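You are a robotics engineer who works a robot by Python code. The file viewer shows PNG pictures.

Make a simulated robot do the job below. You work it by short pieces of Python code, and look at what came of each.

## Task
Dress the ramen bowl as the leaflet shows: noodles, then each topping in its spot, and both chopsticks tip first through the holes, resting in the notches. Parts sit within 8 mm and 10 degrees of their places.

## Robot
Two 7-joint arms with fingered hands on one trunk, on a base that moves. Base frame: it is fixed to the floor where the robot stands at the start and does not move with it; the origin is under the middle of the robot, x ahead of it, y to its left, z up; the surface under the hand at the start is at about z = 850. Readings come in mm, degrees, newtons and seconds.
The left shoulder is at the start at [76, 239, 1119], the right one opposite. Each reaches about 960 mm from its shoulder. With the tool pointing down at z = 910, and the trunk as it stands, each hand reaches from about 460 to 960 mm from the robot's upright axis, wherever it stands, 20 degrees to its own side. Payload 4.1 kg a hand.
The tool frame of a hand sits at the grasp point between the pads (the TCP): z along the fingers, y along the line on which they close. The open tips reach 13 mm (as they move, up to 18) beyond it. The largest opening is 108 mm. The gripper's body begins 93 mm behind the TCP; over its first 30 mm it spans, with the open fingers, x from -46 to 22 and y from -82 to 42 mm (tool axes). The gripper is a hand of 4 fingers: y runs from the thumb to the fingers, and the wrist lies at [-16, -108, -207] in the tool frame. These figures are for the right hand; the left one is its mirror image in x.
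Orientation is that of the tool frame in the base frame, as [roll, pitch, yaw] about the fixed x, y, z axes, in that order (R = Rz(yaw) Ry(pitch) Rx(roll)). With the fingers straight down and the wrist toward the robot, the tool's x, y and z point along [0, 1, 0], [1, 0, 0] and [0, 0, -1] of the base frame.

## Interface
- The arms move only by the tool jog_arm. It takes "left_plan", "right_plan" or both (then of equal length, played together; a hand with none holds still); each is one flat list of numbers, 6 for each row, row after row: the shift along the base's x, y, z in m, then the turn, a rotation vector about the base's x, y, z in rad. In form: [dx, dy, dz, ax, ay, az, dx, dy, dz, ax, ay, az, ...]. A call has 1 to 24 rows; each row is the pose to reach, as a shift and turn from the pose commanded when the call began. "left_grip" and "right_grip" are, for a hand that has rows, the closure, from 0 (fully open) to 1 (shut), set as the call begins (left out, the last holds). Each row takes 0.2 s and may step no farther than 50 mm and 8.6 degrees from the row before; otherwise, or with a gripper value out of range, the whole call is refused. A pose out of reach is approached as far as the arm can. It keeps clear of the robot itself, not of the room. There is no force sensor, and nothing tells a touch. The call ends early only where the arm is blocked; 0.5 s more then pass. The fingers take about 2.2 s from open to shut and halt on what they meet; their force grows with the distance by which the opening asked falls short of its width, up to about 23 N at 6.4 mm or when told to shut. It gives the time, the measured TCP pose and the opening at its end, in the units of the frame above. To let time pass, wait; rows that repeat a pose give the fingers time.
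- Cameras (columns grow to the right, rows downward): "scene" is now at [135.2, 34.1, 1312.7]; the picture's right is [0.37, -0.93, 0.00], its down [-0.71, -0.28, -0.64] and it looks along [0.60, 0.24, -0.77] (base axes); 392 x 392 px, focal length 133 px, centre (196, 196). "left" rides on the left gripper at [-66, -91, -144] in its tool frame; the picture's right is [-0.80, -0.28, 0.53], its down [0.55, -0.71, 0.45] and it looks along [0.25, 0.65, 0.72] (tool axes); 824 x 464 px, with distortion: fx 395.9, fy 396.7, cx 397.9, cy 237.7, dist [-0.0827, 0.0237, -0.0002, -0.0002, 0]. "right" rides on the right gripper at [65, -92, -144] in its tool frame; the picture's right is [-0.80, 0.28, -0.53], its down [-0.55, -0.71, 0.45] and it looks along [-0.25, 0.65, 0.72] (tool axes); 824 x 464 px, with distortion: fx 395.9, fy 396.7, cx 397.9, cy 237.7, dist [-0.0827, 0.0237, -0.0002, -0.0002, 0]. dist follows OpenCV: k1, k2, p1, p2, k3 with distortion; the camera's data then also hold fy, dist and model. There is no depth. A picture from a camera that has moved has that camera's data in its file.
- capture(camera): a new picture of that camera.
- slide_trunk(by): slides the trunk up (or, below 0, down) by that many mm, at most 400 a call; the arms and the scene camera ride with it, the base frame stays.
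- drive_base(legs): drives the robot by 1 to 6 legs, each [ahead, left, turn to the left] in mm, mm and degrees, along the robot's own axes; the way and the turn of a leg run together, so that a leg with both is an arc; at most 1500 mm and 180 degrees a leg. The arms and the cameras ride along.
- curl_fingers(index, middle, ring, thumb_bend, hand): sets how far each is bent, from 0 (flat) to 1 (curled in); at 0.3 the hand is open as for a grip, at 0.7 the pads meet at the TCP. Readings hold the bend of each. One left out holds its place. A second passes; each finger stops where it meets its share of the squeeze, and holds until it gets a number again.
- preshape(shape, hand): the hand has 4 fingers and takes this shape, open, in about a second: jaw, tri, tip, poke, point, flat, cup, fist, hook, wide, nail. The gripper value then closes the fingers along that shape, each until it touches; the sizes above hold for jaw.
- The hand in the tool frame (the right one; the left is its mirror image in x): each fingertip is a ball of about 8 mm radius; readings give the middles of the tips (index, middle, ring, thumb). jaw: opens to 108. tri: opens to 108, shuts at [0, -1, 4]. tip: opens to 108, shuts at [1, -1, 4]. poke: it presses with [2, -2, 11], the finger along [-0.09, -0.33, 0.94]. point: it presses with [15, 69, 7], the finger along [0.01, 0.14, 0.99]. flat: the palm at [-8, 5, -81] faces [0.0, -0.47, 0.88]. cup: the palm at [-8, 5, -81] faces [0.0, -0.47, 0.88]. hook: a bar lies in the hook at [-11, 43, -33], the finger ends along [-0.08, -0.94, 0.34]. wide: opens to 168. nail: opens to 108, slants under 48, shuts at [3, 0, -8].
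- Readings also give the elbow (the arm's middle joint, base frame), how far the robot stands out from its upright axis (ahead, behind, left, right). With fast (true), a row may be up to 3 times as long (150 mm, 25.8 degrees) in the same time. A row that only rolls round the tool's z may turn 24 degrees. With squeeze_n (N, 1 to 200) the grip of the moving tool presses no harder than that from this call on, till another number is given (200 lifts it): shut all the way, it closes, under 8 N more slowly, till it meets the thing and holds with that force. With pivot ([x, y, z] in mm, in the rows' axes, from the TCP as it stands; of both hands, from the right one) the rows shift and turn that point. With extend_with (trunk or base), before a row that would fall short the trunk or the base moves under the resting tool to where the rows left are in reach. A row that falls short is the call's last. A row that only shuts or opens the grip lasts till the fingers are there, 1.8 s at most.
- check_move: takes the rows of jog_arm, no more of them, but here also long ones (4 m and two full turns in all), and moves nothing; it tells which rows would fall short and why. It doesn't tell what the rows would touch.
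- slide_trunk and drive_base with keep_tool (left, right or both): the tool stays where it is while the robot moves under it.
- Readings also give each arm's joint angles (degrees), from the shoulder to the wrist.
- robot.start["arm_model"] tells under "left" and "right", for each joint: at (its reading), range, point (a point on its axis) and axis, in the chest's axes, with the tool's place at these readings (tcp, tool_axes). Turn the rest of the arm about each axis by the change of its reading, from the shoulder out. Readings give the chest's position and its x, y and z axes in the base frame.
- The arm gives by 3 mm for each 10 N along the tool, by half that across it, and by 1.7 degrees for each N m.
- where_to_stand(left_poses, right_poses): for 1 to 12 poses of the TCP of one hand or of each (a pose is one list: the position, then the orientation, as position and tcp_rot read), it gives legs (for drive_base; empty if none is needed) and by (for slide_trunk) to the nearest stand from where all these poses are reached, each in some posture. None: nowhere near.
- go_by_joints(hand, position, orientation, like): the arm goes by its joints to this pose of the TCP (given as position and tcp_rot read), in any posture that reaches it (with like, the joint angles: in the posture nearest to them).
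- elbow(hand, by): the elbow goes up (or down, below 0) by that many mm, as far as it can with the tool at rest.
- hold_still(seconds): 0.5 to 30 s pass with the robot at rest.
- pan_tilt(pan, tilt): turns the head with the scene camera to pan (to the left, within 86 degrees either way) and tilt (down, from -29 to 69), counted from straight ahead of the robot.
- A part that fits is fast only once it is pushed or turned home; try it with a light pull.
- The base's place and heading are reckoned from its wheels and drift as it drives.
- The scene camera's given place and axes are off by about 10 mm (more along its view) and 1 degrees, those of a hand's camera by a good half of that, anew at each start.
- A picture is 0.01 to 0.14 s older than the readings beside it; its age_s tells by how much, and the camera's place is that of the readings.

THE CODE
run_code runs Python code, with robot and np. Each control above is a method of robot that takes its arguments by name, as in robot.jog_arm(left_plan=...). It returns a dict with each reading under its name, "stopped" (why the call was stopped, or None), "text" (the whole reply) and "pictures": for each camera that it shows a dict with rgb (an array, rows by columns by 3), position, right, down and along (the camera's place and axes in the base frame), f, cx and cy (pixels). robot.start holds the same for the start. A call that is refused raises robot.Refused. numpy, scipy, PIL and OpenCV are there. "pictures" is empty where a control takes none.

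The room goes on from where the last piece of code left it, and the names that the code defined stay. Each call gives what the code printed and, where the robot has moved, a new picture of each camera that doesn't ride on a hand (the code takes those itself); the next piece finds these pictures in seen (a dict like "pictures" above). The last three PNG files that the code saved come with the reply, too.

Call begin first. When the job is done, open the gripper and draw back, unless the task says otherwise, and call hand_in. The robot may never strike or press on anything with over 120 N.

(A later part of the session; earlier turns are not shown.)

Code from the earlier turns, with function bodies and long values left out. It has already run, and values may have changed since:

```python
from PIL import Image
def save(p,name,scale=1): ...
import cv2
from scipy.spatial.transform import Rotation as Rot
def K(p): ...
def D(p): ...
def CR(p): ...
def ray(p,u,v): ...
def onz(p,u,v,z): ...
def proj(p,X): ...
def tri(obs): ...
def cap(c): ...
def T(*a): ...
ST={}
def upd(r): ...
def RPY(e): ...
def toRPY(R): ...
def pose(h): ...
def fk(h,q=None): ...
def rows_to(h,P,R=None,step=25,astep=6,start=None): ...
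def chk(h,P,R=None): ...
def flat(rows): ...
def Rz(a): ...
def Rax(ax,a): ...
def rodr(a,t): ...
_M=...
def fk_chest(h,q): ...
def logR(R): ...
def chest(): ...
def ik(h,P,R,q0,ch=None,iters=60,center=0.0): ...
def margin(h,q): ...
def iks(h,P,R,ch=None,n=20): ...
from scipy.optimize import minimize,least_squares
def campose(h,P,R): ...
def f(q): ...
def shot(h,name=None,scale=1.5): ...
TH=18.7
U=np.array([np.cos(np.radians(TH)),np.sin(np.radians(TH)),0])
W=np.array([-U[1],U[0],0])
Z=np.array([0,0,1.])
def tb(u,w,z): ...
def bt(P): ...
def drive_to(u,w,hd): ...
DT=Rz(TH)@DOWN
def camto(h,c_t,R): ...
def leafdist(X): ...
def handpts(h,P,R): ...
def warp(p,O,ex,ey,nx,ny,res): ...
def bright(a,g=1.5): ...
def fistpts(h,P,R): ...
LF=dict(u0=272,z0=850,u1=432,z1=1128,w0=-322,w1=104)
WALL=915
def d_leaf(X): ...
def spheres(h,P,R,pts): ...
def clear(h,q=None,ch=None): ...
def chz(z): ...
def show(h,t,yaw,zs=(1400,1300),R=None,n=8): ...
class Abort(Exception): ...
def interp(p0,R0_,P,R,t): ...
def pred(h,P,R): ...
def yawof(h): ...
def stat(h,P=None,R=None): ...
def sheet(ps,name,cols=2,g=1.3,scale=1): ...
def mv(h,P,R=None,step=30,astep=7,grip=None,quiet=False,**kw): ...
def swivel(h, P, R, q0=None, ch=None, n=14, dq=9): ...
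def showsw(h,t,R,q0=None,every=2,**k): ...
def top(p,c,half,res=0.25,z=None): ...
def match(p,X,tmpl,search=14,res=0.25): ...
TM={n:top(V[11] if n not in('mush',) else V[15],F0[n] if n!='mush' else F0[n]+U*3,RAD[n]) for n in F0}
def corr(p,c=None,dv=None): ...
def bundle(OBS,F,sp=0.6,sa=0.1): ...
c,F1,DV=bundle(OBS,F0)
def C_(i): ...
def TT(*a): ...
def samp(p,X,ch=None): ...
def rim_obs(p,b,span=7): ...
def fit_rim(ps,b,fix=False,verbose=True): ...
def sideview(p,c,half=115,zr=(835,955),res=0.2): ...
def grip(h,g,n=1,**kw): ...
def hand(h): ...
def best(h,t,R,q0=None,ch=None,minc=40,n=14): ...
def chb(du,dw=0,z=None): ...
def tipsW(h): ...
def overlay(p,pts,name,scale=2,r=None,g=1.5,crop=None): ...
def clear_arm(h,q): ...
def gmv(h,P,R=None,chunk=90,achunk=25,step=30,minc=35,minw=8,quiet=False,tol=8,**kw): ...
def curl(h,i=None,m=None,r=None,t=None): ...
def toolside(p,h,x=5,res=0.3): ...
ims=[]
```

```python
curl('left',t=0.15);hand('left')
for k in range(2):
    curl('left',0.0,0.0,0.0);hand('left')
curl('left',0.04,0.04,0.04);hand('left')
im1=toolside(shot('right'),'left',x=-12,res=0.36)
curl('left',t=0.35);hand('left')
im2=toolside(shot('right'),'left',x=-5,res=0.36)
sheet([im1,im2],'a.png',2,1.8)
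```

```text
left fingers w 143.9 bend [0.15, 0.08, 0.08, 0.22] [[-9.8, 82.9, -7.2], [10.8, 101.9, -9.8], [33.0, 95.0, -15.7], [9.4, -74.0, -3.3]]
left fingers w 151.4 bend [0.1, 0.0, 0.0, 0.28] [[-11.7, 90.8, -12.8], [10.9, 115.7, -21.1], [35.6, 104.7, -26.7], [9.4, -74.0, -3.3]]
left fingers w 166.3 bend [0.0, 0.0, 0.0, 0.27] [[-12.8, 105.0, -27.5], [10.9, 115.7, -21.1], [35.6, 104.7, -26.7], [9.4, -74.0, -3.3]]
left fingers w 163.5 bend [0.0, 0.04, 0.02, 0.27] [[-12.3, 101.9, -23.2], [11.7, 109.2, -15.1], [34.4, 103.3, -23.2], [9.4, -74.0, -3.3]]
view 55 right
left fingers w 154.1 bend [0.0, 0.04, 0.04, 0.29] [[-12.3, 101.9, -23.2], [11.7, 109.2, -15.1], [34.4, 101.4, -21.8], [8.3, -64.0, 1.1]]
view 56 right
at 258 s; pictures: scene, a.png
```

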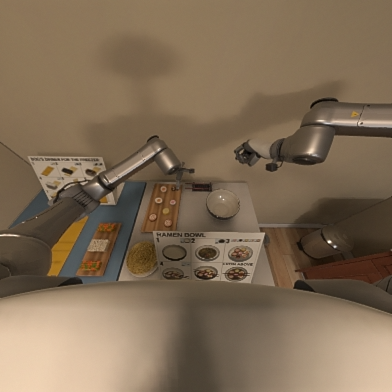

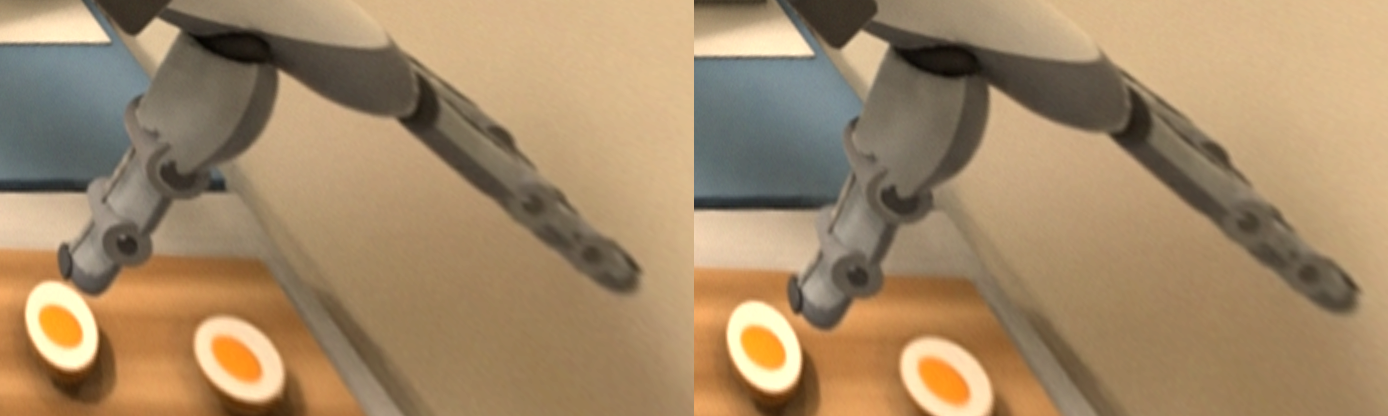

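```python
upd(robot.preshape(shape='wide',hand='left'));grip('left',0,squeeze_n=200);upd(robot.hold_still(seconds=1));hand('left')
gmv('right',tb(620,-420,1280),DT)
RN=Rz(-30)@Rax(W,7.4)@DT
NC=tb(372.5,196,887)
PN=NC-RN@np.array([9.5,12.2,-14.5])
print(bt(PN),best('left',bt(PN),RN),best('left',bt(PN)+[0,0,70],RN))
gmv('left',tb(640,200,1050),Rz(-15)@DT)
gmv('left',tb(480,250,990),RN)
gmv('left',PN+Z*60+W*15,RN)
p=shot('left')
sheet([top(corr(p),tb(372.5,196,890),100,0.25)],'b.png',1,1.6)
```

```text
left wide w 167.9 bend [0.12, 0.14, 0.1, 0.0] [[-8.4, 91.2, -18.6], [10.0, 91.4, -18.8], [27.8, 93.1, -22.9], [9.6, -90.0, -15.6]]
right [ 621.6 -421.4 1279.7] yaw -0.3 err [ 1.6 -1.4 -0.3] 0.5deg w 0.0 q [  83  102  -80  123 -103   55 -131] elb [ 268. -652. 1556.] clr (284, 252) chest 1429.7
[355.7 194.8 874.2] m 7 q [ -17   60  -35  126 -157   44 -159] elb [ 113.  498. 1228.] clr (58, 497) elbz 1218-1238 m 8 q [ -22   61  -24  136 -150   53 -162] elb [  95.  505. 1247.] clr (53, 497) elbz 1232-1296
left [ 640.6  199.6 1051.1] yaw -15.1 err [ 0.6 -0.4  1.1] 0.4deg w 167.9 q [  26   64  -36  116 -134   60 -143] elb [ 331.  509. 1285.] clr (102, 229) chest 1426.6
left [480.  249.3 990.8] yaw -30.4 err [-0.  -0.7  0.8] 0.5deg w 167.9 q [   9   79  -41  125 -131   43 -156] elb [ 235.  553. 1345.] clr (102, 376) chest 1431.7
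left [354.9 209.9 935.8] yaw -30.4 err [-0.7  0.1  1.6] 0.5deg w 167.9 q [  -9   72  -41  136 -158   47 -144] elb [ 162.  538. 1294.] clr (68, 500) chest 1431.7
view 57 left
at 271 s; pictures: scene, b.png
```

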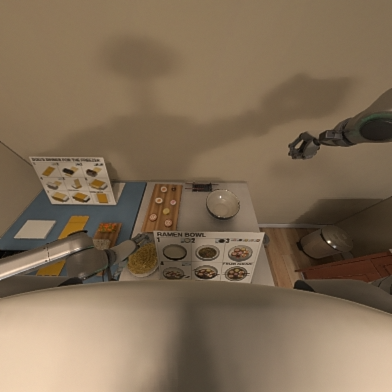

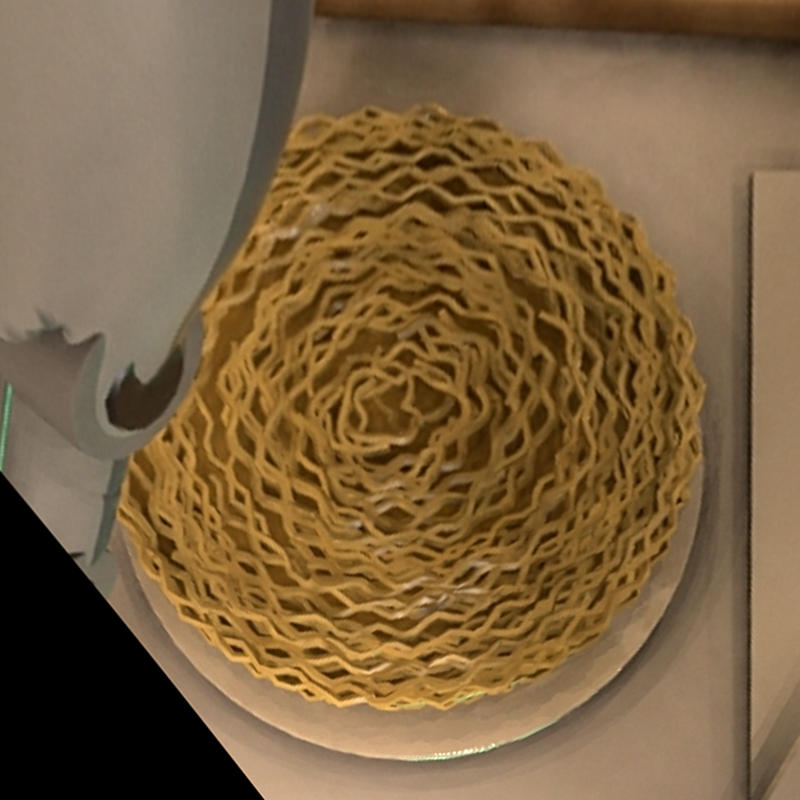

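```python
NC=tb(371.3,195.6,887)
PN=NC-RN@np.array([9.8,11.5,-14.5])
fw=Rz(-30)@U
gmv('left',PN+Z*25+fw*6,RN,step=15)
gmv('left',PN+fw*6,RN,step=8)
mv('left',PN+fw*1,RN,step=3)
def tiprel():
    t=tipsW('left');print('tips r',np.linalg.norm((t-NC)[:,:2],axis=1),'z',t[:,2]);hand('left')
tiprel()
p0=shot('left')
for k in range(3):
    curl('left',t=0.5);tiprel()
p1=shot('left')
def pair(a,b,name='a.png'): Image.fromarray(bright(np.hstack([a['rgb'][100:,220:620],b['rgb'][100:,220:620]]),1.8)).resize((1600,728),Image.LANCZOS).save(name)
pair(p0,p1)
```

```text
left [360.2 189.7 898.9] yaw -30.0 err [ 0.1 -1.  -0.2] 0.4deg w 167.9 q [  -8   66  -44  131 -161   47 -146] elb [ 159.  525. 1255.] clr (51, 495) chest 1431.7
left [359.6 191.8 871.8] yaw -29.8 err [-0.5  1.1 -2.3] 0.4deg w 167.9 q [  -8   63  -46  127 -163   46 -146] elb [ 157.  514. 1238.] clr (55, 495) chest 1431.7
left [357.4 194.4 876.3] yaw -30.3 err [1.6 1.1 2.2] 0.3deg w 168.0 q [  -8   64  -46  128 -163   45 -147] elb [ 157.  518. 1246.] clr (54, 499) chest 1431.7
tips r [83.1 81.7 86.2 98.6] z [882.8 883.  886.9 903.5]
left wide w 168.0 bend [0.12, 0.14, 0.1, 0.0] [[-8.4, 91.2, -18.6], [10.0, 91.4, -18.8], [27.8, 93.1, -22.9], [9.6, -90.0, -15.6]]
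view 58 left
tips r [85.8 85.2 85.5 79.6] z [885.7 885.4 889.5 886.9]
left fingers w 148.7 bend [0.1, 0.12, 0.09, 0.13] [[-8.7, 93.9, -20.9], [8.8, 95.5, -20.8], [28.0, 93.5, -24.7], [8.1, -68.0, -0.5]]
tips r [85.4 84.8 85.6 81.8] z [884.8 884.4 887.  886.8]
left fingers w 150.9 bend [0.11, 0.13, 0.1, 0.22] [[-9.9, 92.2, -20.8], [9.1, 94.1, -20.6], [27.3, 92.9, -23.1], [9.6, -71.5, -1.8]]
tips r [86.2 84.9 85.8 80.1] z [884.2 884.8 887.8 887.7]
left fingers w 150.1 bend [0.1, 0.12, 0.1, 0.19] [[-10.4, 93.1, -19.9], [9.1, 94.1, -20.6], [27.0, 92.9, -23.4], [8.5, -69.9, -2.2]]
view 59 left
at 278 s; pictures: scene, a.png
```

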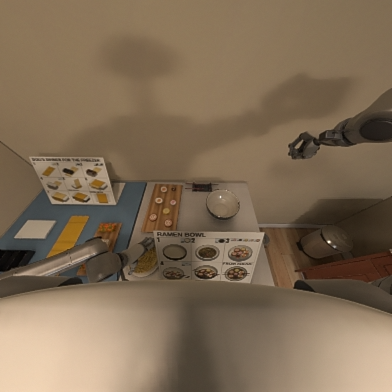

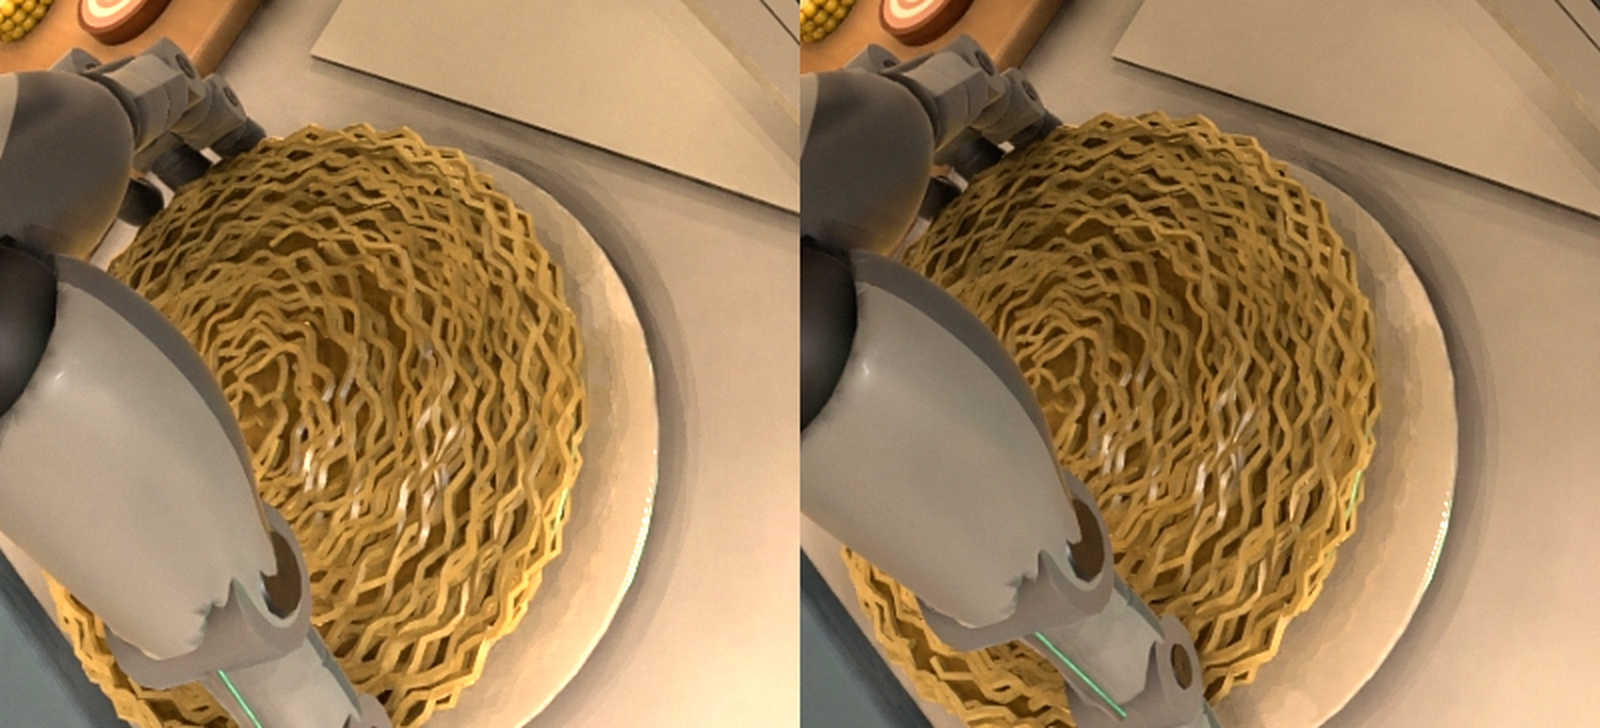

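```python
def rel(h,d,n=1,rot=None,**kw):
    d=np.array(d,float)/1000;rv=np.zeros(3) if rot is None else np.array(rot,float)
    rows=[list(d*(i+1)/n)+list(rv*(i+1)/n) for i in range(n)]
    r=upd(robot.jog_arm(**{h+'_plan':flat(rows)},**kw))
    ex_=[l for l in r['text'].split('\n') if not l.startswith(('clock','left_','right_','trunk travel','robot x','stands','chest','head pan')) and 'joints allow' not in l]
    if ex_ or r['stopped']:print('   msg:',ex_,r['stopped'])
    return r
def shift(a,b,boxes=((440,220,500,290),(380,330,440,400),(350,230,400,280))):
    out=[]
    for x0,y0,x1,y1 in boxes:
        A=a['rgb'][y0:y1,x0:x1].mean(2).astype(np.float32);B=b['rgb'][y0-25:y1+25,x0-25:x1+25].mean(2).astype(np.float32)
        sc=cv2.matchTemplate(cv2.resize(B,None,fx=4,fy=4),cv2.resize(A,None,fx=4,fy=4),cv2.TM_CCOEFF_NORMED);_,m,_,l=cv2.minMaxLoc(sc)
        out.append((l[0]/4-25,l[1]/4-25,round(m,2)))
    return out
rel('left',Z*10,n=3);tiprel()
p2=shot('left');print(shift(p1,p2))
pair(p1,p2)
```

```text
tips r [84.2 82.9 84.7 74.9] z [891.6 892.7 895.3 893. ]
left fingers w 142.4 bend [0.12, 0.13, 0.1, 0.27] [[-10.2, 91.7, -17.9], [9.1, 92.7, -19.1], [27.1, 92.4, -21.7], [8.0, -63.9, 0.6]]
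view 60 left
[(7.75, 9.0, 0.86), (11.0, 6.0, 0.87), (7.0, 6.75, 0.91)]
at 279 s; pictures: scene, a.png
```

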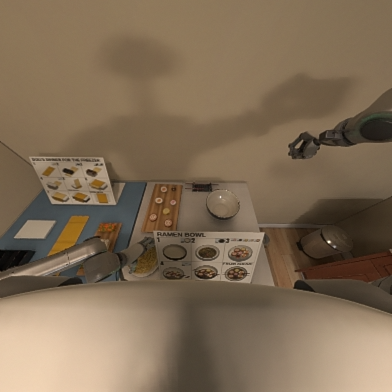

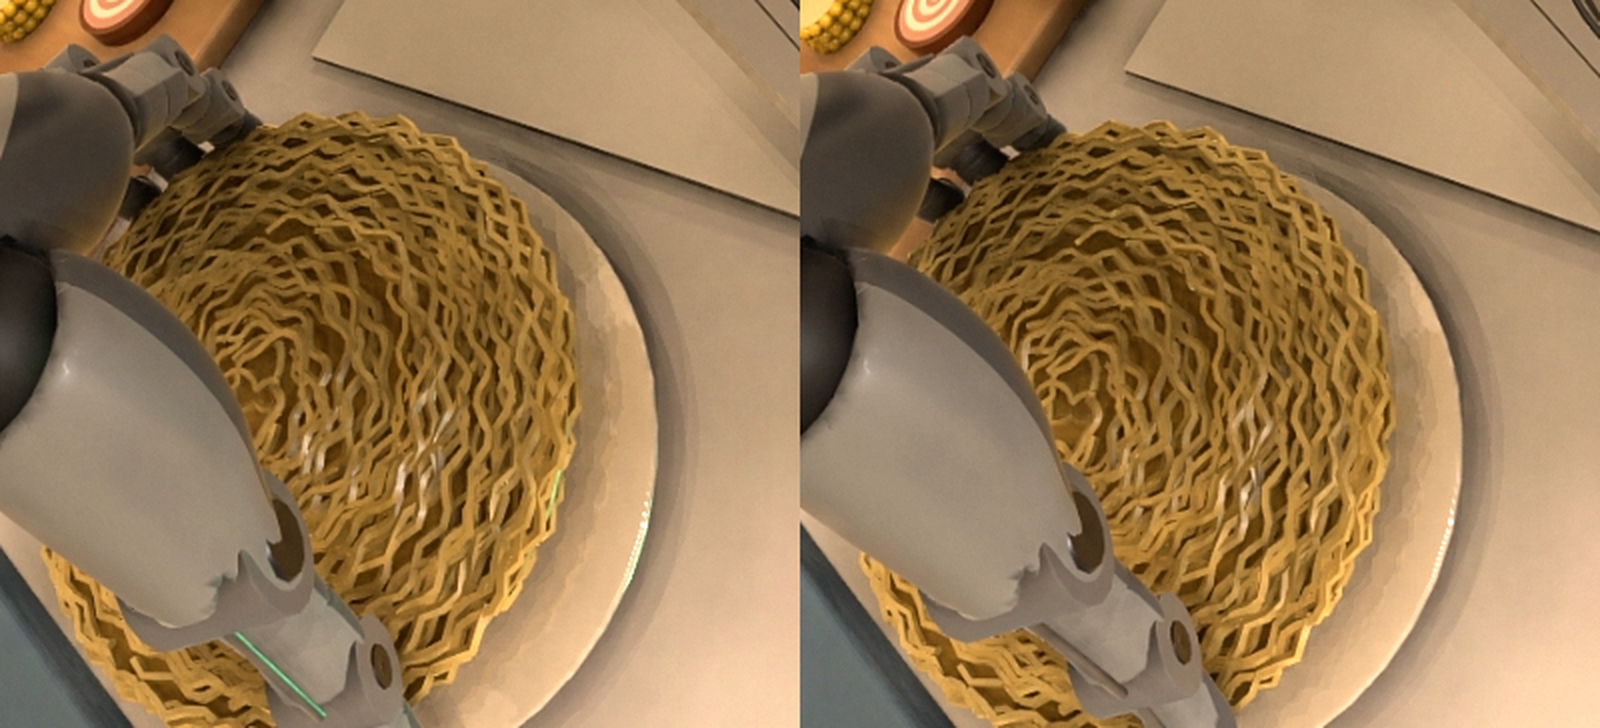

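```python
def nestfit(pa,pb,c,z=890):
    # rigid motion of the nest top between two views, from patch matches
    A,B=corr(pa),corr(pb);Xs=[];uvs=[]
    for du in range(-50,60,20):
        for dw in range(-55,20,15):
            if np.hypot(du,dw)>62:continue
            X=tb(c[0]+du,c[1]+dw,z);t=top(A,X,9)
            if (t.sum(2)==0).any() or (t[...,0].astype(int)-t[...,2]).mean()<35:continue
            Xn,m=match(B,X,t,search=12)
            if m>0.85:Xs.append(X);uvs.append(proj(B,Xn)[0])
    Xs=np.array(Xs);uvs=np.array(uvs);c3=tb(c[0],c[1],z)
    def f(x):return (proj(B,(Xs-c3)@cv2.Rodrigues(np.radians(x[3]*U+x[4]*W+x[5]*Z))[0].T+c3+tb(*x[:3]))-uvs).ravel()
    s=least_squares(f,np.zeros(6),loss='soft_l1',f_scale=0.5);print('n',len(Xs),'move(u,w,z, rot u,w,z)',s.x,'rms',np.sqrt(np.mean(s.fun**2)).round(2));return s.x
nestfit(p0,p1,(371,196));nestfit(p1,p2,(371,196))
rel('left',-Z*8,n=3)
for k in range(2):curl('left',t=0.0)
tiprel()
rel('left',fw*5);rel('left',Z*60+W*15,n=4);stat('left')
p3=shot('left');nestfit(p0,p3,(371,196))
```

```text
n 21 move(u,w,z, rot u,w,z) [ 3.7 -1.1  1.1 -0.4 -1.5  0.1] rms 0.2
n 17 move(u,w,z, rot u,w,z) [-1.5 -0.5  2.3 -1.6 -3.6 -0.1] rms 0.19
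tips r [85.  82.3 85.4 92.9] z [886.  885.3 888.3 898. ]
left fingers w 161.5 bend [0.11, 0.13, 0.1, 0.03] [[-9.9, 92.3, -19.3], [8.7, 91.7, -18.6], [27.1, 92.4, -21.7], [9.6, -83.7, -9.5]]
left [360.9 206.7 937.8] yaw -30.2  w 161.5 q [  -8   72  -41  136 -157   48 -144] elb [ 166.  542. 1293.] clr (63, 494) chest 1428.4
view 61 left
n 17 move(u,w,z, rot u,w,z) [ 2.4  1.   1.2  0.1 -0.2  0.2] rms 0.13
at 284 s; pictures: scene
```

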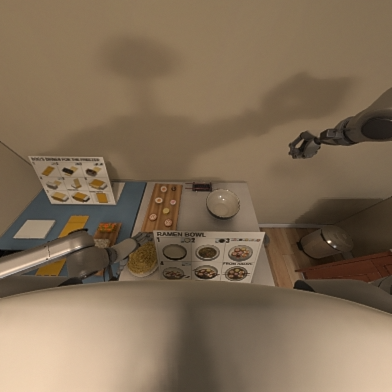

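```python
gmv('left',tb(480,260,1000),RN)
gmv('left',tb(600,280,1100),Rz(-15)@DT)
TILT=55
def A1(h,c,yaw,rad=73.,tilt=None):
    # c: nest edge-plane centre (table frame); yaw: outward direction of this hand
    R=Rz(yaw)@Rax(W,TILT if tilt is None else tilt)@DT
    ct=np.array([10.5 if h=='left' else -10.5,90.9,-20.1])
    return tb(*c)+Rz(yaw)@U*rad-R@ct,R
def chat(u,w,hd=0,z=1428):
    C=Rz(TH+hd);return tb(u,w,z)+C@np.array([5,0,0]),C
def sols(h,P,R,ch,n=10):
    rg=_M[h][5];out=[]
    seeds=[np.array([j1,50,-70,100,j5,j6,j7],float) for j1 in(60,) for j5,j6 in((-110,60),(70,-60)) for j7 in(-120,0,120)]
    for q0 in seeds:
        q,e,pts=ik(h,P,R,q0,ch,center=0.5,iters=50)
        if e<2 and not any(np.abs(q-o[0]).max()<25 for o in out): out.append((q,margin(h,q),pts[3]))
    return sorted(out,key=lambda o:-o[1])
def rep(c,yl,base):
    ch=chat(*base);print('nest',c,'left out yaw',yl,'base',base)
    for h,y in(('left',yl),('right',yl+180)):
        P,R=A1(h,c,y)
        for q,m,e in sols(h,P,R,ch)[:2]:print('   ',h,q.round().astype(int),round(m),bt(e).round(),clear(h,q,ch))
rep((373,196,887),180,(-60,100))
rep((373,196,887),10,(-100,100))
rep((373,196,887),20,(-100,300,-25))
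rep((660,-223,915),180,(105,-56))
rep((660,-223,915),90,(105,-56))
rep((660,-223,915),50,(105,-56))
```

```text
left [480.5 260.6 999.3] yaw -30.4 err [ 0.5  0.6 -0.7] 0.2deg w 161.5 q [  10   82  -42  126 -129   41 -156] elb [ 235.  556. 1365.] clr (113, 376) chest 1428.3
left [ 599.5  280.4 1100.2] yaw -14.9 err [-0.5  0.4  0.2] 0.2deg w 161.5 q [  20   83  -32  121 -122   49 -146] elb [ 267.  555. 1386.] clr (157, 270) chest 1428.4
nest (373, 196, 887) left out yaw 180 base (-60, 100)
    left [  56   38  -91  118 -144   80  101] 20 [ 335.  496. 1271.] (71, 522)
    left [ 41  39 -95 129  18 -88 -74] 15 [ 264.  527. 1201.] (71, 582)
    right [ 67  11 -88  82  86 -76  82] 34 [ 379. -114. 1279.] (18, 368)
    right [  69    9  -91   57  -85   74 -122] 32 [ 381.  -97. 1286.] (21, 368)
nest (373, 196, 887) left out yaw 10 base (-100, 100)
    left [  62   36  -88   71  -86   71 -125] 44 [ 321.  472. 1302.] (9, 371)
    left [ 59  37 -84  96  85 -74  78] 41 [ 311.  487. 1293.] (9, 371)
    right [  74   10  -99   92 -129   69   99] 33 [ 352.  -96. 1316.] (60, 505)
    right [  59   14 -100  108   34  -82  -72] 33 [ 314. -147. 1233.] (60, 543)
nest (373, 196, 887) left out yaw 20 base (-100, 300, -25)
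    left [ 55  45 -81  81 -88  63 -94] 52 [ 430.  539. 1293.] (27, 377)
    left [ 47  45 -73 105  77 -71 110] 39 [ 410.  561. 1261.] (27, 377)
    right [  66   20  -92   96 -130   61   55] 34 [ 186. -133. 1288.] (46, 551)
    right [  60   22 -100  111   34  -67 -109] 33 [ 154. -146. 1249.] (46, 551)
nest (660, -223, 915) left out yaw 180 base (105, -56)
    left [ 70   3 -96  88  48 -77 -71] 26 [ 537.   99. 1283.] (68, 295)
    left [  80    1  -97   68 -115   65   93] 24 [ 550.   63. 1344.] (68, 294)
    right [ 65  37 -84  80  92 -79  54] 36 [ 535. -434. 1327.] (182, 81)
    right [  66   35  -86   55  -82   79 -150] 22 [ 539. -421. 1322.] (176, 81)
nest (660, -223, 915) left out yaw 90 base (105, -56)
    left [ 67  16 -83  66 -97  55 -30] 39 [ 550.  185. 1291.] (151, 144)
    left [ 34  -4 -41  83  32 -93 147] 19 [ 405.  114. 1123.] (-46, 144)
    right [ 49  56 -72  84 -90  56 -58] 59 [ 441. -558. 1307.] (152, 144)
    right [ 29  46 -45 107  64 -79 140] 32 [ 378. -538. 1201.] (109, 144)
nest (660, -223, 915) left out yaw 50 base (105, -56)
    left [ 64   8 -74  68  80 -73 117] 31 [ 536.  140. 1266.] (117, 114)
    left [ 69   7 -82  42 -82  67 -88] 30 [ 545.  123. 1290.] (137, 114)
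    right [  46   57  -69   99 -114   54    3] 45 [ 422. -572. 1301.] (100, 210)
    right [  65   60 -108  118   42  -40 -135] 26 [ 466. -560. 1381.] (100, 210)
at 289 s; pictures: scene
```

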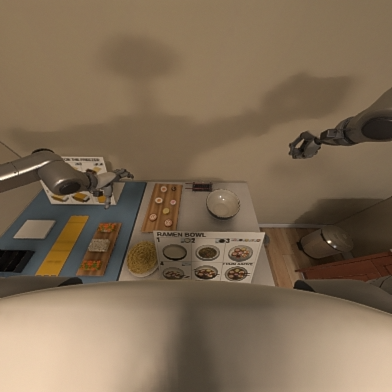

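```python
X,e=TT((32,1388/2,487/2),(31,1131/1.5,358/1.5),(33,1046/1.5,318/1.5));print('leaflet BL',X,e)
def spheres(h,P,R,pts,flatf=False):
    s=-1 if h=='left' else 1
    S=[]
    for a,b,r in((pts[1],pts[3],58),(pts[3],pts[5],48)):
        for t in np.linspace(0,1,10):S.append(np.r_[a+(b-a)*t,r])
    S.append(np.r_[pts[5],60]);S.append(np.r_[pts[6],45])
    L=[(-16,-70,-160,40),(-13,-35,-125,40),(-13,5,-100,39),(-13,30,-82,38),(65,-92,-150,30),(30,-95,-165,22)]
    if FLAT[h]:
        for x0,x1 in((9,13),(-28,-35)):
            for t in(0.3,0.65,1):L.append((x0+(x1-x0)*t,45+60*t,-72+50*t,10))
        L+=[(10,0,-65,20),(14,53,-30,10)]
    for x,y,z,r in L:S.append(np.r_[P+R@np.array([x*s,y,z]),r])
    return np.array(S)
FLAT={'left':True,'right':True}
def allS(h,q,ch):
    c,C=ch;p,R,pts,_=fk_chest(h,q);return spheres(h,C@p+c,C@R,pts@C.T+c)
def chestd(S,ch):
    c,C=ch;l=(S[12:,:3]-c)@C;d=np.maximum(0,np.abs(l-[20,0,-60])-[165,150,190]);return (np.linalg.norm(d,axis=1)-S[12:,3]).min()
QL=[62,36,-88,71,-86,71,-110];QR=[74,10,-99,92,-129,69,90]
def sim(path,base,ql=QL,qr=QR):
    ch=chat(*base);q={'left':np.array(ql,float),'right':np.array(qr,float)};print('base',base)
    for c,yl in path:
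        s=f'{c} {yl}';SS={}
        for h,y in(('left',yl),('right',yl+180)):
            P,R=A1(h,c,y);q[h],e,pts=ik(h,P,R,q[h],ch,center=0.3,iters=60);SS[h]=allS(h,q[h],ch)
            dl=d_leaf(SS[h][:,:3])-SS[h][:,3]
            s+=f' | {h[0]} {"X" if e>2 else ""} m{margin(h,q[h]):.0f} ez{pts[3][2]:.0f} j4:{q[h][3]:.0f} lf{dl.min():.0f}({dl.argmin()}) ch{chestd(SS[h],ch):.0f}'
        a,b=SS['left'],SS['right'];s+=' | aa %.0f'%(np.linalg.norm(a[:,None,:3]-b[None,:,:3],axis=2)-a[:,None,3]-b[None,:,3]).min()
        print('  ',s)
PATH=[((373,196,887),28),((373,230,960),28),((480,250,1000),28),((600,220,1010),45),((660,50,1010),80),((660,-223,1010),95),((660,-223,915),95)]
for base in[(105,-56),(30,-40),(-40,0),(-100,100)]:sim(PATH,base)
```

```text
leaflet BL [269.7  93.9 853.8] [0.3, 0.5, 0.4]
base (105, -56)
   (373, 196, 887) 28 | l  m32 ez1339 j4:112 lf45(26) ch174 | r  m5 ez1282 j4:87 lf23(29) ch-26 | aa 75
   (373, 230, 960) 28 | l  m25 ez1396 j4:119 lf88(26) ch177 | r  m2 ez1362 j4:86 lf58(30) ch-3 | aa 75
   (480, 250, 1000) 28 | l  m40 ez1407 j4:104 lf171(34) ch282 | r  m9 ez1417 j4:78 lf69(25) ch75 | aa 75
   (600, 220, 1010) 45 | l  m42 ez1392 j4:86 lf245(34) ch344 | r  m24 ez1415 j4:75 lf78(24) ch168 | aa 75
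   (660, 50, 1010) 80 | l  m54 ez1373 j4:90 lf204(24) ch298 | r  m53 ez1388 j4:86 lf171(24) ch254 | aa 75
   (660, -223, 1010) 95 | l  m45 ez1366 j4:77 lf179(24) ch248 | r  m52 ez1390 j4:92 lf194(24) ch314 | aa 75
   (660, -223, 915) 95 | l  m40 ez1305 j4:68 lf157(14) ch233 | r  m61 ez1324 j4:83 lf163(16) ch307 | aa 75
base (30, -40)
   (373, 196, 887) 28 | l  m43 ez1330 j4:101 lf45(26) ch228 | r  m12 ez1305 j4:85 lf23(29) ch8 | aa 75
   (373, 230, 960) 28 | l  m36 ez1382 j4:108 lf88(26) ch239 | r  m10 ez1376 j4:85 lf58(30) ch29 | aa 75
   (480, 250, 1000) 28 | l  m41 ez1395 j4:91 lf171(34) ch332 | r  m15 ez1414 j4:74 lf69(25) ch124 | aa 75
   (600, 220, 1010) 45 | l  m39 ez1382 j4:69 lf245(34) ch344 | r  m27 ez1401 j4:65 lf78(24) ch226 | aa 75
   (660, 50, 1010) 80 | l  m51 ez1369 j4:72 lf204(24) ch309 | r  m52 ez1372 j4:71 lf171(24) ch270 | aa 75
   (660, -223, 1010) 95 | l  m38 ez1361 j4:57 lf179(24) ch262 | r  m52 ez1375 j4:74 lf194(24) ch333 | aa 75
   (660, -223, 915) 95 | l  m32 ez1298 j4:45 lf118(13) ch245 | r  m56 ez1314 j4:65 lf138(15) ch319 | aa 75
base (-40, 0)
   (373, 196, 887) 28 | l  m51 ez1317 j4:89 lf45(26) ch274 | r  m21 ez1320 j4:87 lf23(29) ch63 | aa 75
   (373, 230, 960) 28 | l  m46 ez1367 j4:97 lf88(26) ch285 | r  m19 ez1385 j4:88 lf58(30) ch66 | aa 75
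   (480, 250, 1000) 28 | l  m38 ez1384 j4:77 lf171(34) ch334 | r  m23 ez1412 j4:73 lf69(25) ch175 | aa 75
   (600, 220, 1010) 45 | l  m35 ez1370 j4:50 lf245(34) ch335 | r  m31 ez1389 j4:58 lf78(24) ch247 | aa 75
   (660, 50, 1010) 80 | l  m47 ez1359 j4:50 lf204(24) ch306 | r  m50 ez1360 j4:56 lf166(14) ch285 | aa 75
   (660, -223, 1010) 95 | l  m18 ez1350 j4:20 lf157(13) ch258 | r  m45 ez1363 j4:53 lf174(14) ch343 | aa 75
   (660, -223, 915) 95 | l X m0 ez1282 j4:4 lf77(14) ch227 | r  m38 ez1303 j4:40 lf102(14) ch325 | aa 86
base (-100, 100)
   (373, 196, 887) 28 | l  m48 ez1299 j4:76 lf45(26) ch271 | r  m34 ez1324 j4:95 lf23(29) ch123 | aa 75
   (373, 230, 960) 28 | l  m44 ez1351 j4:85 lf88(26) ch289 | r  m36 ez1385 j4:98 lf58(30) ch122 | aa 75
   (480, 250, 1000) 28 | l  m36 ez1371 j4:63 lf171(34) ch313 | r  m38 ez1412 j4:81 lf69(25) ch229 | aa 75
   (600, 220, 1010) 45 | l  m20 ez1354 j4:22 lf245(34) ch313 | r  m42 ez1384 j4:60 lf78(24) ch267 | aa 75
   (660, 50, 1010) 80 | l X m1 ez1335 j4:3 lf174(14) ch285 | r  m40 ez1353 j4:42 lf151(14) ch307 | aa 76
   (660, -223, 1010) 95 | l X m0 ez1352 j4:2 lf57(33) ch220 | r X m0 ez1335 j4:2 lf141(13) ch343 | aa 55
   (660, -223, 915) 95 | l X m0 ez1312 j4:2 lf83(25) ch221 | r X m0 ez1275 j4:2 lf67(14) ch324 | aa 69
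at 289 s; pictures: none, as the robot has not moved
```

```python
LF['w1']=98
gmv('left',tb(600,300,1150),Rz(-15)@DT)
gmv('right',tb(640,-380,1330),DT)
drive_to(-50,-56,0);drive_to(-50,10,0)
for h in('left','right'):
    upd(robot.preshape(shape='flat',hand=h))
upd(robot.hold_still(seconds=1))
hand('left');hand('right');stat('left');stat('right')
```

```text
left [ 599.4  300.9 1150.7] yaw -15.1 err [-0.6  0.9  0.7] 0.5deg w 161.6 q [  21   90  -30  121 -112   47 -150] elb [ 256.  559. 1436.] clr (213, 197) chest 1428.4
right [ 640.7 -379.4 1328.7] yaw 0.1 err [ 0.7  0.6 -1.3] 0.4deg w 0.0 q [  91   96  -79  120  -99   63 -130] elb [ 305. -639. 1567.] clr (320, 162) chest 1428.4
base [-39.8 -59.3] -0.2 None
base [-52.   11.9] 0.1 None
left flat w 103.7 bend [0.0, 0.0, 0.0, 0.7] [[-12.5, 103.6, -26.9], [12.0, 114.9, -20.8], [34.2, 106.1, -25.7], [-13.7, 53.6, -29.9]]
right flat w 0.0 bend [0.0, 0.0, 0.0, 0.7] [[13.1, 103.4, -26.7], [-11.9, 113.8, -21.0], [-34.4, 104.8, -25.1], [14.2, 53.5, -29.9]]
left [ 437.8  368.2 1148.8] yaw -14.9  w 103.7 q [  21   90  -30  120 -112   46 -150] elb [  90.  626. 1434.] clr (243, 361) chest 1429.1
right [ 477.8 -312.1 1328.3] yaw 0.0  w 0.0 q [  91   96  -79  120  -99   62 -130] elb [ 141. -572. 1565.] clr (242, 326) chest 1429.1
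at 297 s; pictures: scene
```

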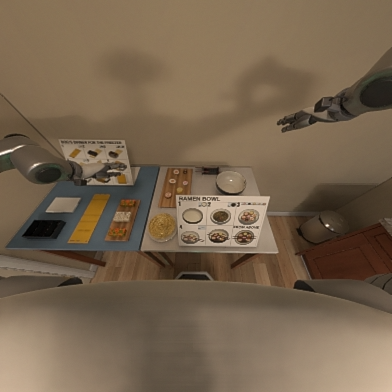

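```python
CMD={}
def cmd(h):
    p,R=pose(h)
    if h in CMD:
        pc,Rc=CMD[h]
        if np.linalg.norm(pc-p)<5 and np.degrees(np.linalg.norm(logR(Rc@R.T)))<1.5:return pc,Rc
    return p,R
def msg(r):
    ex_=[l for l in r['text'].split('\n') if not l.startswith(('clock','left_','right_','trunk travel','robot x','stands','chest','head pan')) and 'joints allow' not in l]
    if ex_ or r['stopped']:print('   msg:',ex_,r['stopped'])
    return bool(ex_ or r['stopped'])
def play(plans,check=False,gain=0.3,**kw):
    # plans: {hand:[(P,R),...]}
    a={}
    for h,L in plans.items():
        p0,R0_=cmd(h);a[h+'_plan']=flat([list((P-p0)/1000)+list(logR(R@R0_.T)) for P,R in L])
    if check:
        r=robot.check_move(**a);return r['text'].split('\n')[0]
    r=upd(robot.jog_arm(**a,**kw));bad=msg(r)
    for h,L in plans.items():
        P,R=L[-1];p,Rm=pose(h)
        if bad:CMD.pop(h,None)
        else:CMD[h]=(P+(p-P)*gain,Rot.from_rotvec(logR(Rm@R.T)*gain).as_matrix()@R)
    r['bad']=bad
    return r
def line(h,P,R,step=30,astep=7,n=None):
    p0,R0_=cmd(h)
    if n is None:n=int(max(1,np.ceil(np.linalg.norm(P-p0)/step),np.ceil(np.degrees(np.linalg.norm(logR(R@R0_.T)))/astep)))
    return [interp(p0,R0_,P,R,(i+1)/n) for i in range(n)]
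def mv(h,P,R=None,step=30,astep=7,grip=None,quiet=False,**kw):
    P=np.array(P,float);R=cmd(h)[1] if R is None else R
    if grip is not None:kw[h+'_grip']=grip
    for it in range(6):
        L=line(h,P,R,step,astep);r=play({h:L[:24]},**kw)
        if r['bad'] or len(L)<=24:break
    if not quiet:stat(h,P,R)
    return r
def rel(h,d,n=1,**kw):
    p,R=cmd(h);return play({h:line(h,p+np.array(d,float),R,n=n)},**kw)
gmv('left',tb(400,250,1000),Rz(-25)@DT)
p4=shot('left','a.png')
nestfit(p3,p4,(373,196))
for n in F1:
    Xn,m=match(corr(p4),F1[n],TM[n]);print(n,bt(Xn-F1[n]),round(m,2))
sheet([top(corr(p4),tb(373,196,890),100,0.25)],'b.png',1,1.6)
```

```text
left [398.8 250.5 999.9] yaw -25.0 err [-1.2  0.5 -0.1] 0.2deg w 103.7 q [  18   66  -41  123 -140   52 -146] elb [ 125.  586. 1277.] clr (114, 399) chest 1429.2
view 62 left
n 19 move(u,w,z, rot u,w,z) [ 1.2 -0.1 -0.1  0.2  0.4 -0.1] rms 0.14
eggA [ 3.8 -3.5  0. ] 0.27
eggB [-0.5 -0.5  0. ] 0.34
nar [-0.5 -0.3  0. ] 0.92
corn [ 0.2 -0.5  0. ] 0.9
porkA [ 0.3 -0.7  0. ] 0.98
porkB [-0.  -0.5  0. ] 0.98
mush [-1.  -0.5  0. ] 0.77
at 301 s; pictures: scene, a.png, b.png
```

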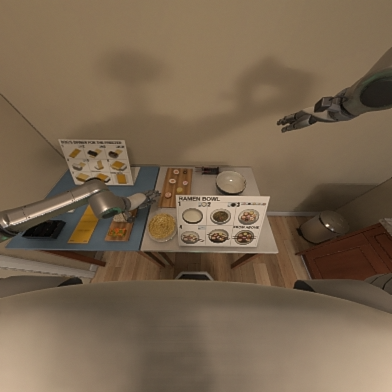

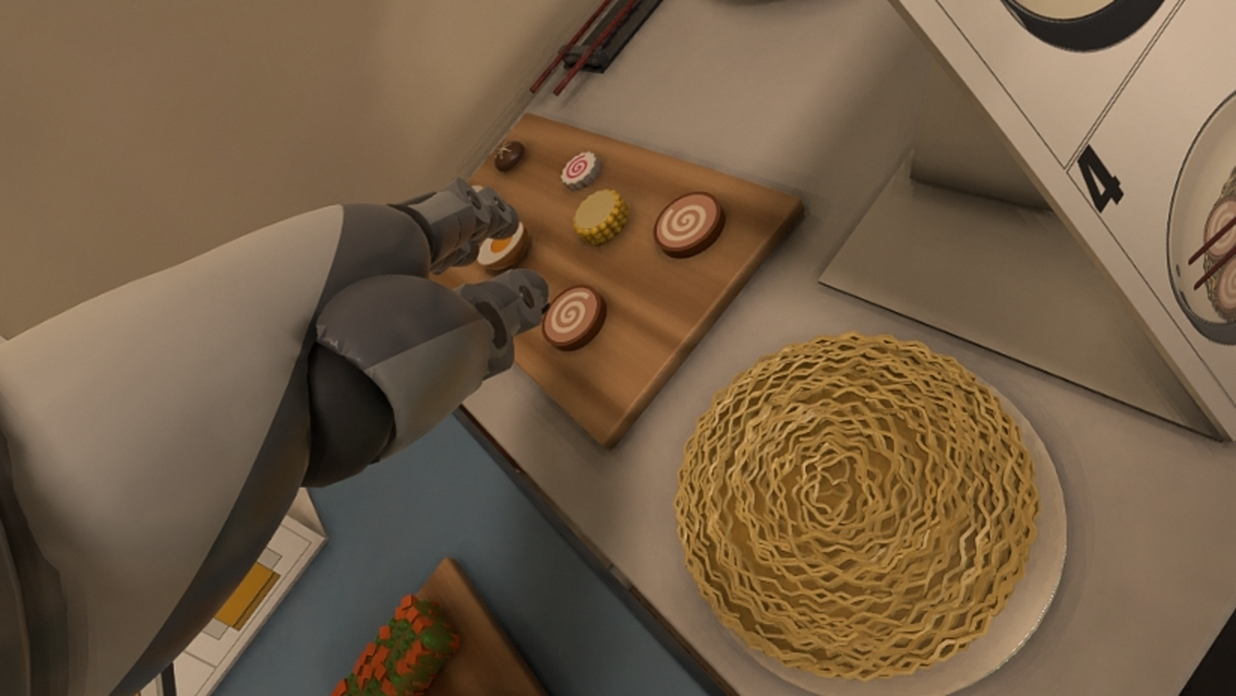

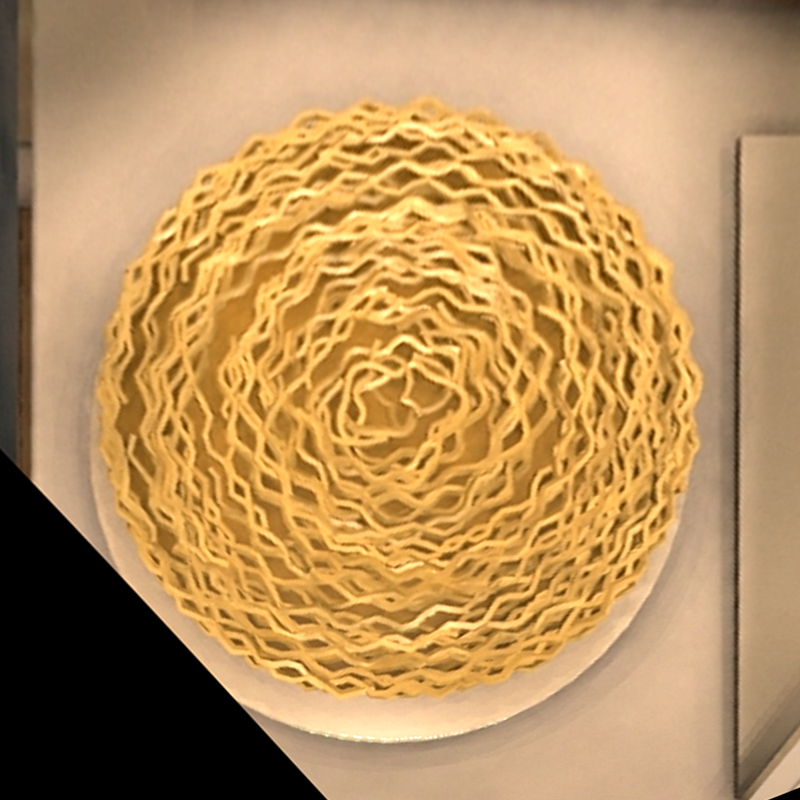

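```python
def WR(h): return np.array([16 if h=='left' else -16,-108,-207.])
def byw(h,w,yaw,tilt):
    R=Rz(yaw)@Rax(W,tilt)@DT;return tb(*w)-R@WR(h),R
def wrist(h): P,R=cmd(h);return bt(P+R@WR(h))
def simpath(h,L,verbose=True):
    q=np.array(ST[h+'_joint angles'],float);ch=chest();worst=[999,999,999,999]
    for P,R in L:
        q,e,pts=ik(h,P,R,q,ch);S=allS(h,q,ch)
        v=[margin(h,q) if e<3 else -e,(d_leaf(S[:,:3])-S[:,3]).min(),chestd(S,ch),(WALL-bt(S[:,:3])[:,0]-S[:,3]).min()];worst=np.minimum(worst,v)
    if verbose:print(h,'margin/leaf/chest/wall',worst,'q end',q.round().astype(int),'elb',bt(pts[3]).round())
    return worst
def wpath(h,w0,y0,t0,w1,y1,t1,n):
    w0=np.array(w0,float);w1=np.array(w1,float)
    return [byw(h,w0+(w1-w0)*s,y0+(y1-y0)*s,t0+(t1-t0)*s) for s in np.arange(1,n+1)/n]
def run(h,L,k=6,minc=30,**kw):
    for i in range(0,len(L),k):
        w=simpath(h,L[i:i+k],False)
        if w[1]<minc or w[3]<5:raise Abort(f'clearance {w}')
        r=play({h:L[i:i+k]},**kw)
        if r['bad']:stat(h);raise Abort('fell short')
    stat(h,*L[-1])
print(wrist('left'),wrist('right'))
L=wpath('left',wrist('left'),-25,0,(520,380,1330),22,55,18)
simpath('left',L);print(play({'left':L},check=True))
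run('left',L)
Lr=wpath('right',wrist('right'),0,0,(340,30,1440),0,0,14)
Lr2=wpath('right',(340,30,1440),0,0,(310,80,1400),-158,55,30)
simpath('right',Lr+Lr2);print(play({'right':Lr},check=True))
```

```text
[ 308.3  310.4 1206.9] [ 369.  -327.3 1534.9]
left margin/leaf/chest/wall [ 12.9 128.3 154.4 335.2] q end [  42   62  -40   86  -94  102 -131] elb [ 236.  552. 1324.]
every row is in reach
left [ 424.8  325.8 1123. ] yaw 10.0 err [-1.4  1.   0.2] 0.4deg w 103.7 q [  42   63  -41   88  -93  102 -131] elb [ 233.  556. 1329.] clr (222, 339) chest 1428.2
right margin/leaf/chest/wall [ 11.9  39.1 114.8 324.9] q end [  78   20  -67  111 -116   96   79] elb [ 416. -234. 1375.]
every row is in reach
at 306 s; pictures: scene
```

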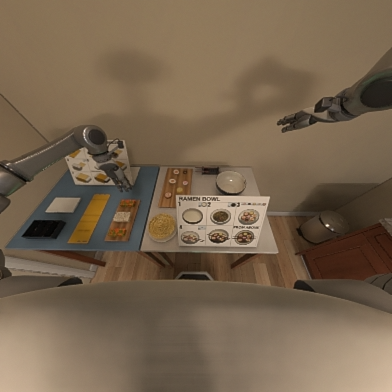

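```python
Lr=wpath('right',wrist('right'),0,0,(330,60,1470),0,0,14)
Lr2=wpath('right',(330,60,1470),0,0,(290,120,1450),-90,30,15)+wpath('right',(290,120,1450),-90,30,(280,170,1380),-158,55,13)
w=simpath('right',Lr+Lr2)
if w[1]>55 and w[0]>3:
    run('right',Lr);run('right',Lr2)
p=shot('scene','a.png',3)
```

```text
right margin/leaf/chest/wall [ 10.8  79.1  85.3 325.6] q end [  85    7  -74   99 -115   90   85] elb [ 409. -136. 1398.]
right [ 438.8   78.8 1264.1] yaw -0.1 err [0.8 2.8 1.1] 0.1deg w 0.0 q [ 102   31  -79  112 -114   90  -76] elb [ 406. -255. 1552.] clr (167, 366) chest 1429.1
right [ 386.3  194.2 1173.3] yaw -169.8 err [ 0.5 -1.3  0.5] 0.4deg w 0.0 q [  96    9  -82  100 -107   80   91] elb [ 406. -124. 1461.] clr (93, 446) chest 1424.4
view 63 scene
at 320 s; pictures: scene, a.png
```

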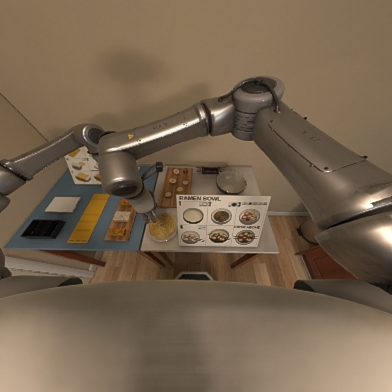

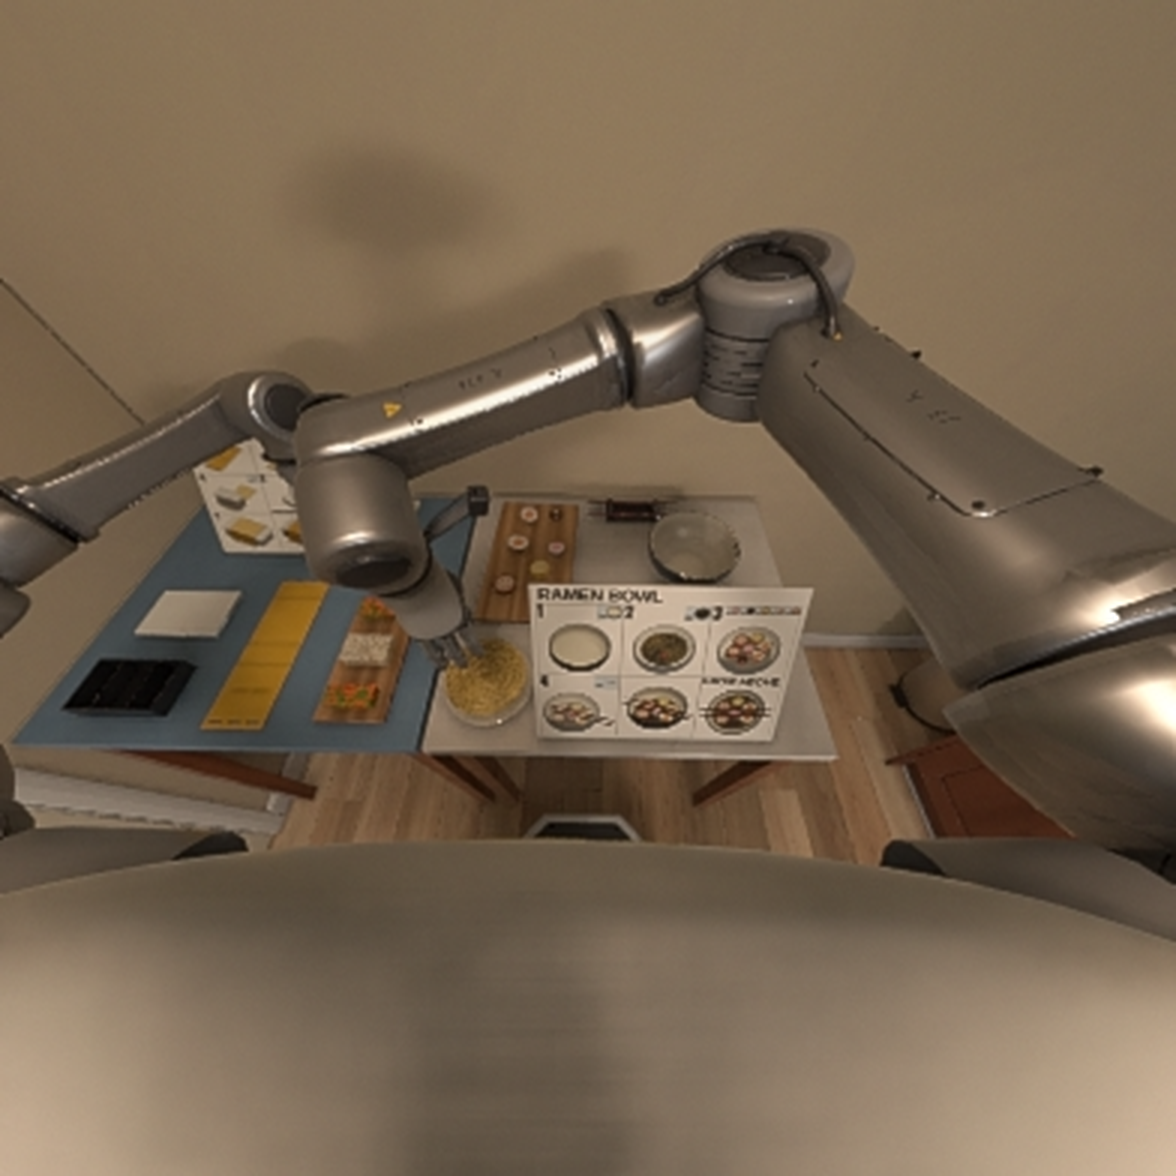

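```python
def A2poses(c,yl,rad,tilt=None): return {'left':A1('left',c,yl,rad,tilt),'right':A1('right',c,yl+180,rad,tilt)}
def both(T_,step=15,astep=4,minc=15,check=True,**kw):
    n=max(len(line(h,*T_[h],step,astep)) for h in T_)
    plans={h:line(h,*T_[h],n=n) for h in T_}
    for i in range(0,n,8):
        pl={h:plans[h][i:i+8] for h in plans}
        for h in pl:
            w=simpath(h,pl[h],False)
            if w[1]<minc:raise Abort(f'{h} clearance {w}')
        t=play(pl,check=True)
        if 'every row' not in t:raise Abort(t)
        r=play(pl,**kw)
        if r['bad']:stat('left');stat('right');raise Abort('fell short')
    for h in T_:stat(h,*T_[h])
YL=22
both(A2poses((373.5,230,1000),YL,95),step=25)
for h in('left','right'):
    curl(h,0.06,0.04,0.06);curl(h,0.06,0.04,0.06);hand(h)
def tiprel(c,yl):
    ax=Rz(yl)@U;lat=Rz(yl)@W
    for h in('left','right'):
        t=tipsW(h)-tb(*c);print(h,'r',np.linalg.norm(t[:,:2],axis=1),'lat',t@lat,'dz',t[:,2])
tiprel((373.5,230,1000),YL)
pl,pr=shot('left'),shot('right');sheet([pl,pr],'a.png',1,1.5,1.4)
```

```text
left [ 402.1  229.4 1062.9] yaw 10.0 err [ 0.2 -0.8 -0. ] 0.2deg w 103.7 q [  41   54  -46   93  -98   97 -118] elb [ 258.  517. 1276.] clr (120, 362) chest 1424.8
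right [ 352.4  210.3 1063.1] yaw -169.7 err [-0.5 -0.1  0.2] 0.4deg w 0.0 q [  88    0  -91   95 -118   76   97] elb [ 395.  -87. 1389.] clr (83, 462) chest 1424.8
left fingers w 29.5 bend [0.07, 0.04, 0.05, 0.7] [[-11.9, 97.1, -18.3], [11.1, 109.1, -15.1], [33.3, 99.6, -18.4], [-13.7, 53.6, -29.9]]
right fingers w 31.2 bend [0.04, 0.04, 0.06, 0.7] [[11.2, 98.1, -20.2], [-11.9, 108.9, -14.6], [-32.6, 98.7, -18.9], [14.2, 53.5, -29.9]]
left r [ 99.5 101.1 100.9  85.2] lat [-23.    0.   22.2 -24.9] dz [ -6.5 -18.2  -8.4  35.8]
right r [102.1 101.4 101.4  85.7] lat [-21.5   1.6  22.3 -24.3] dz [ -5.4 -17.6  -6.9  36.7]
view 64 left
view 65 right
at 326 s; pictures: scene, a.png
```

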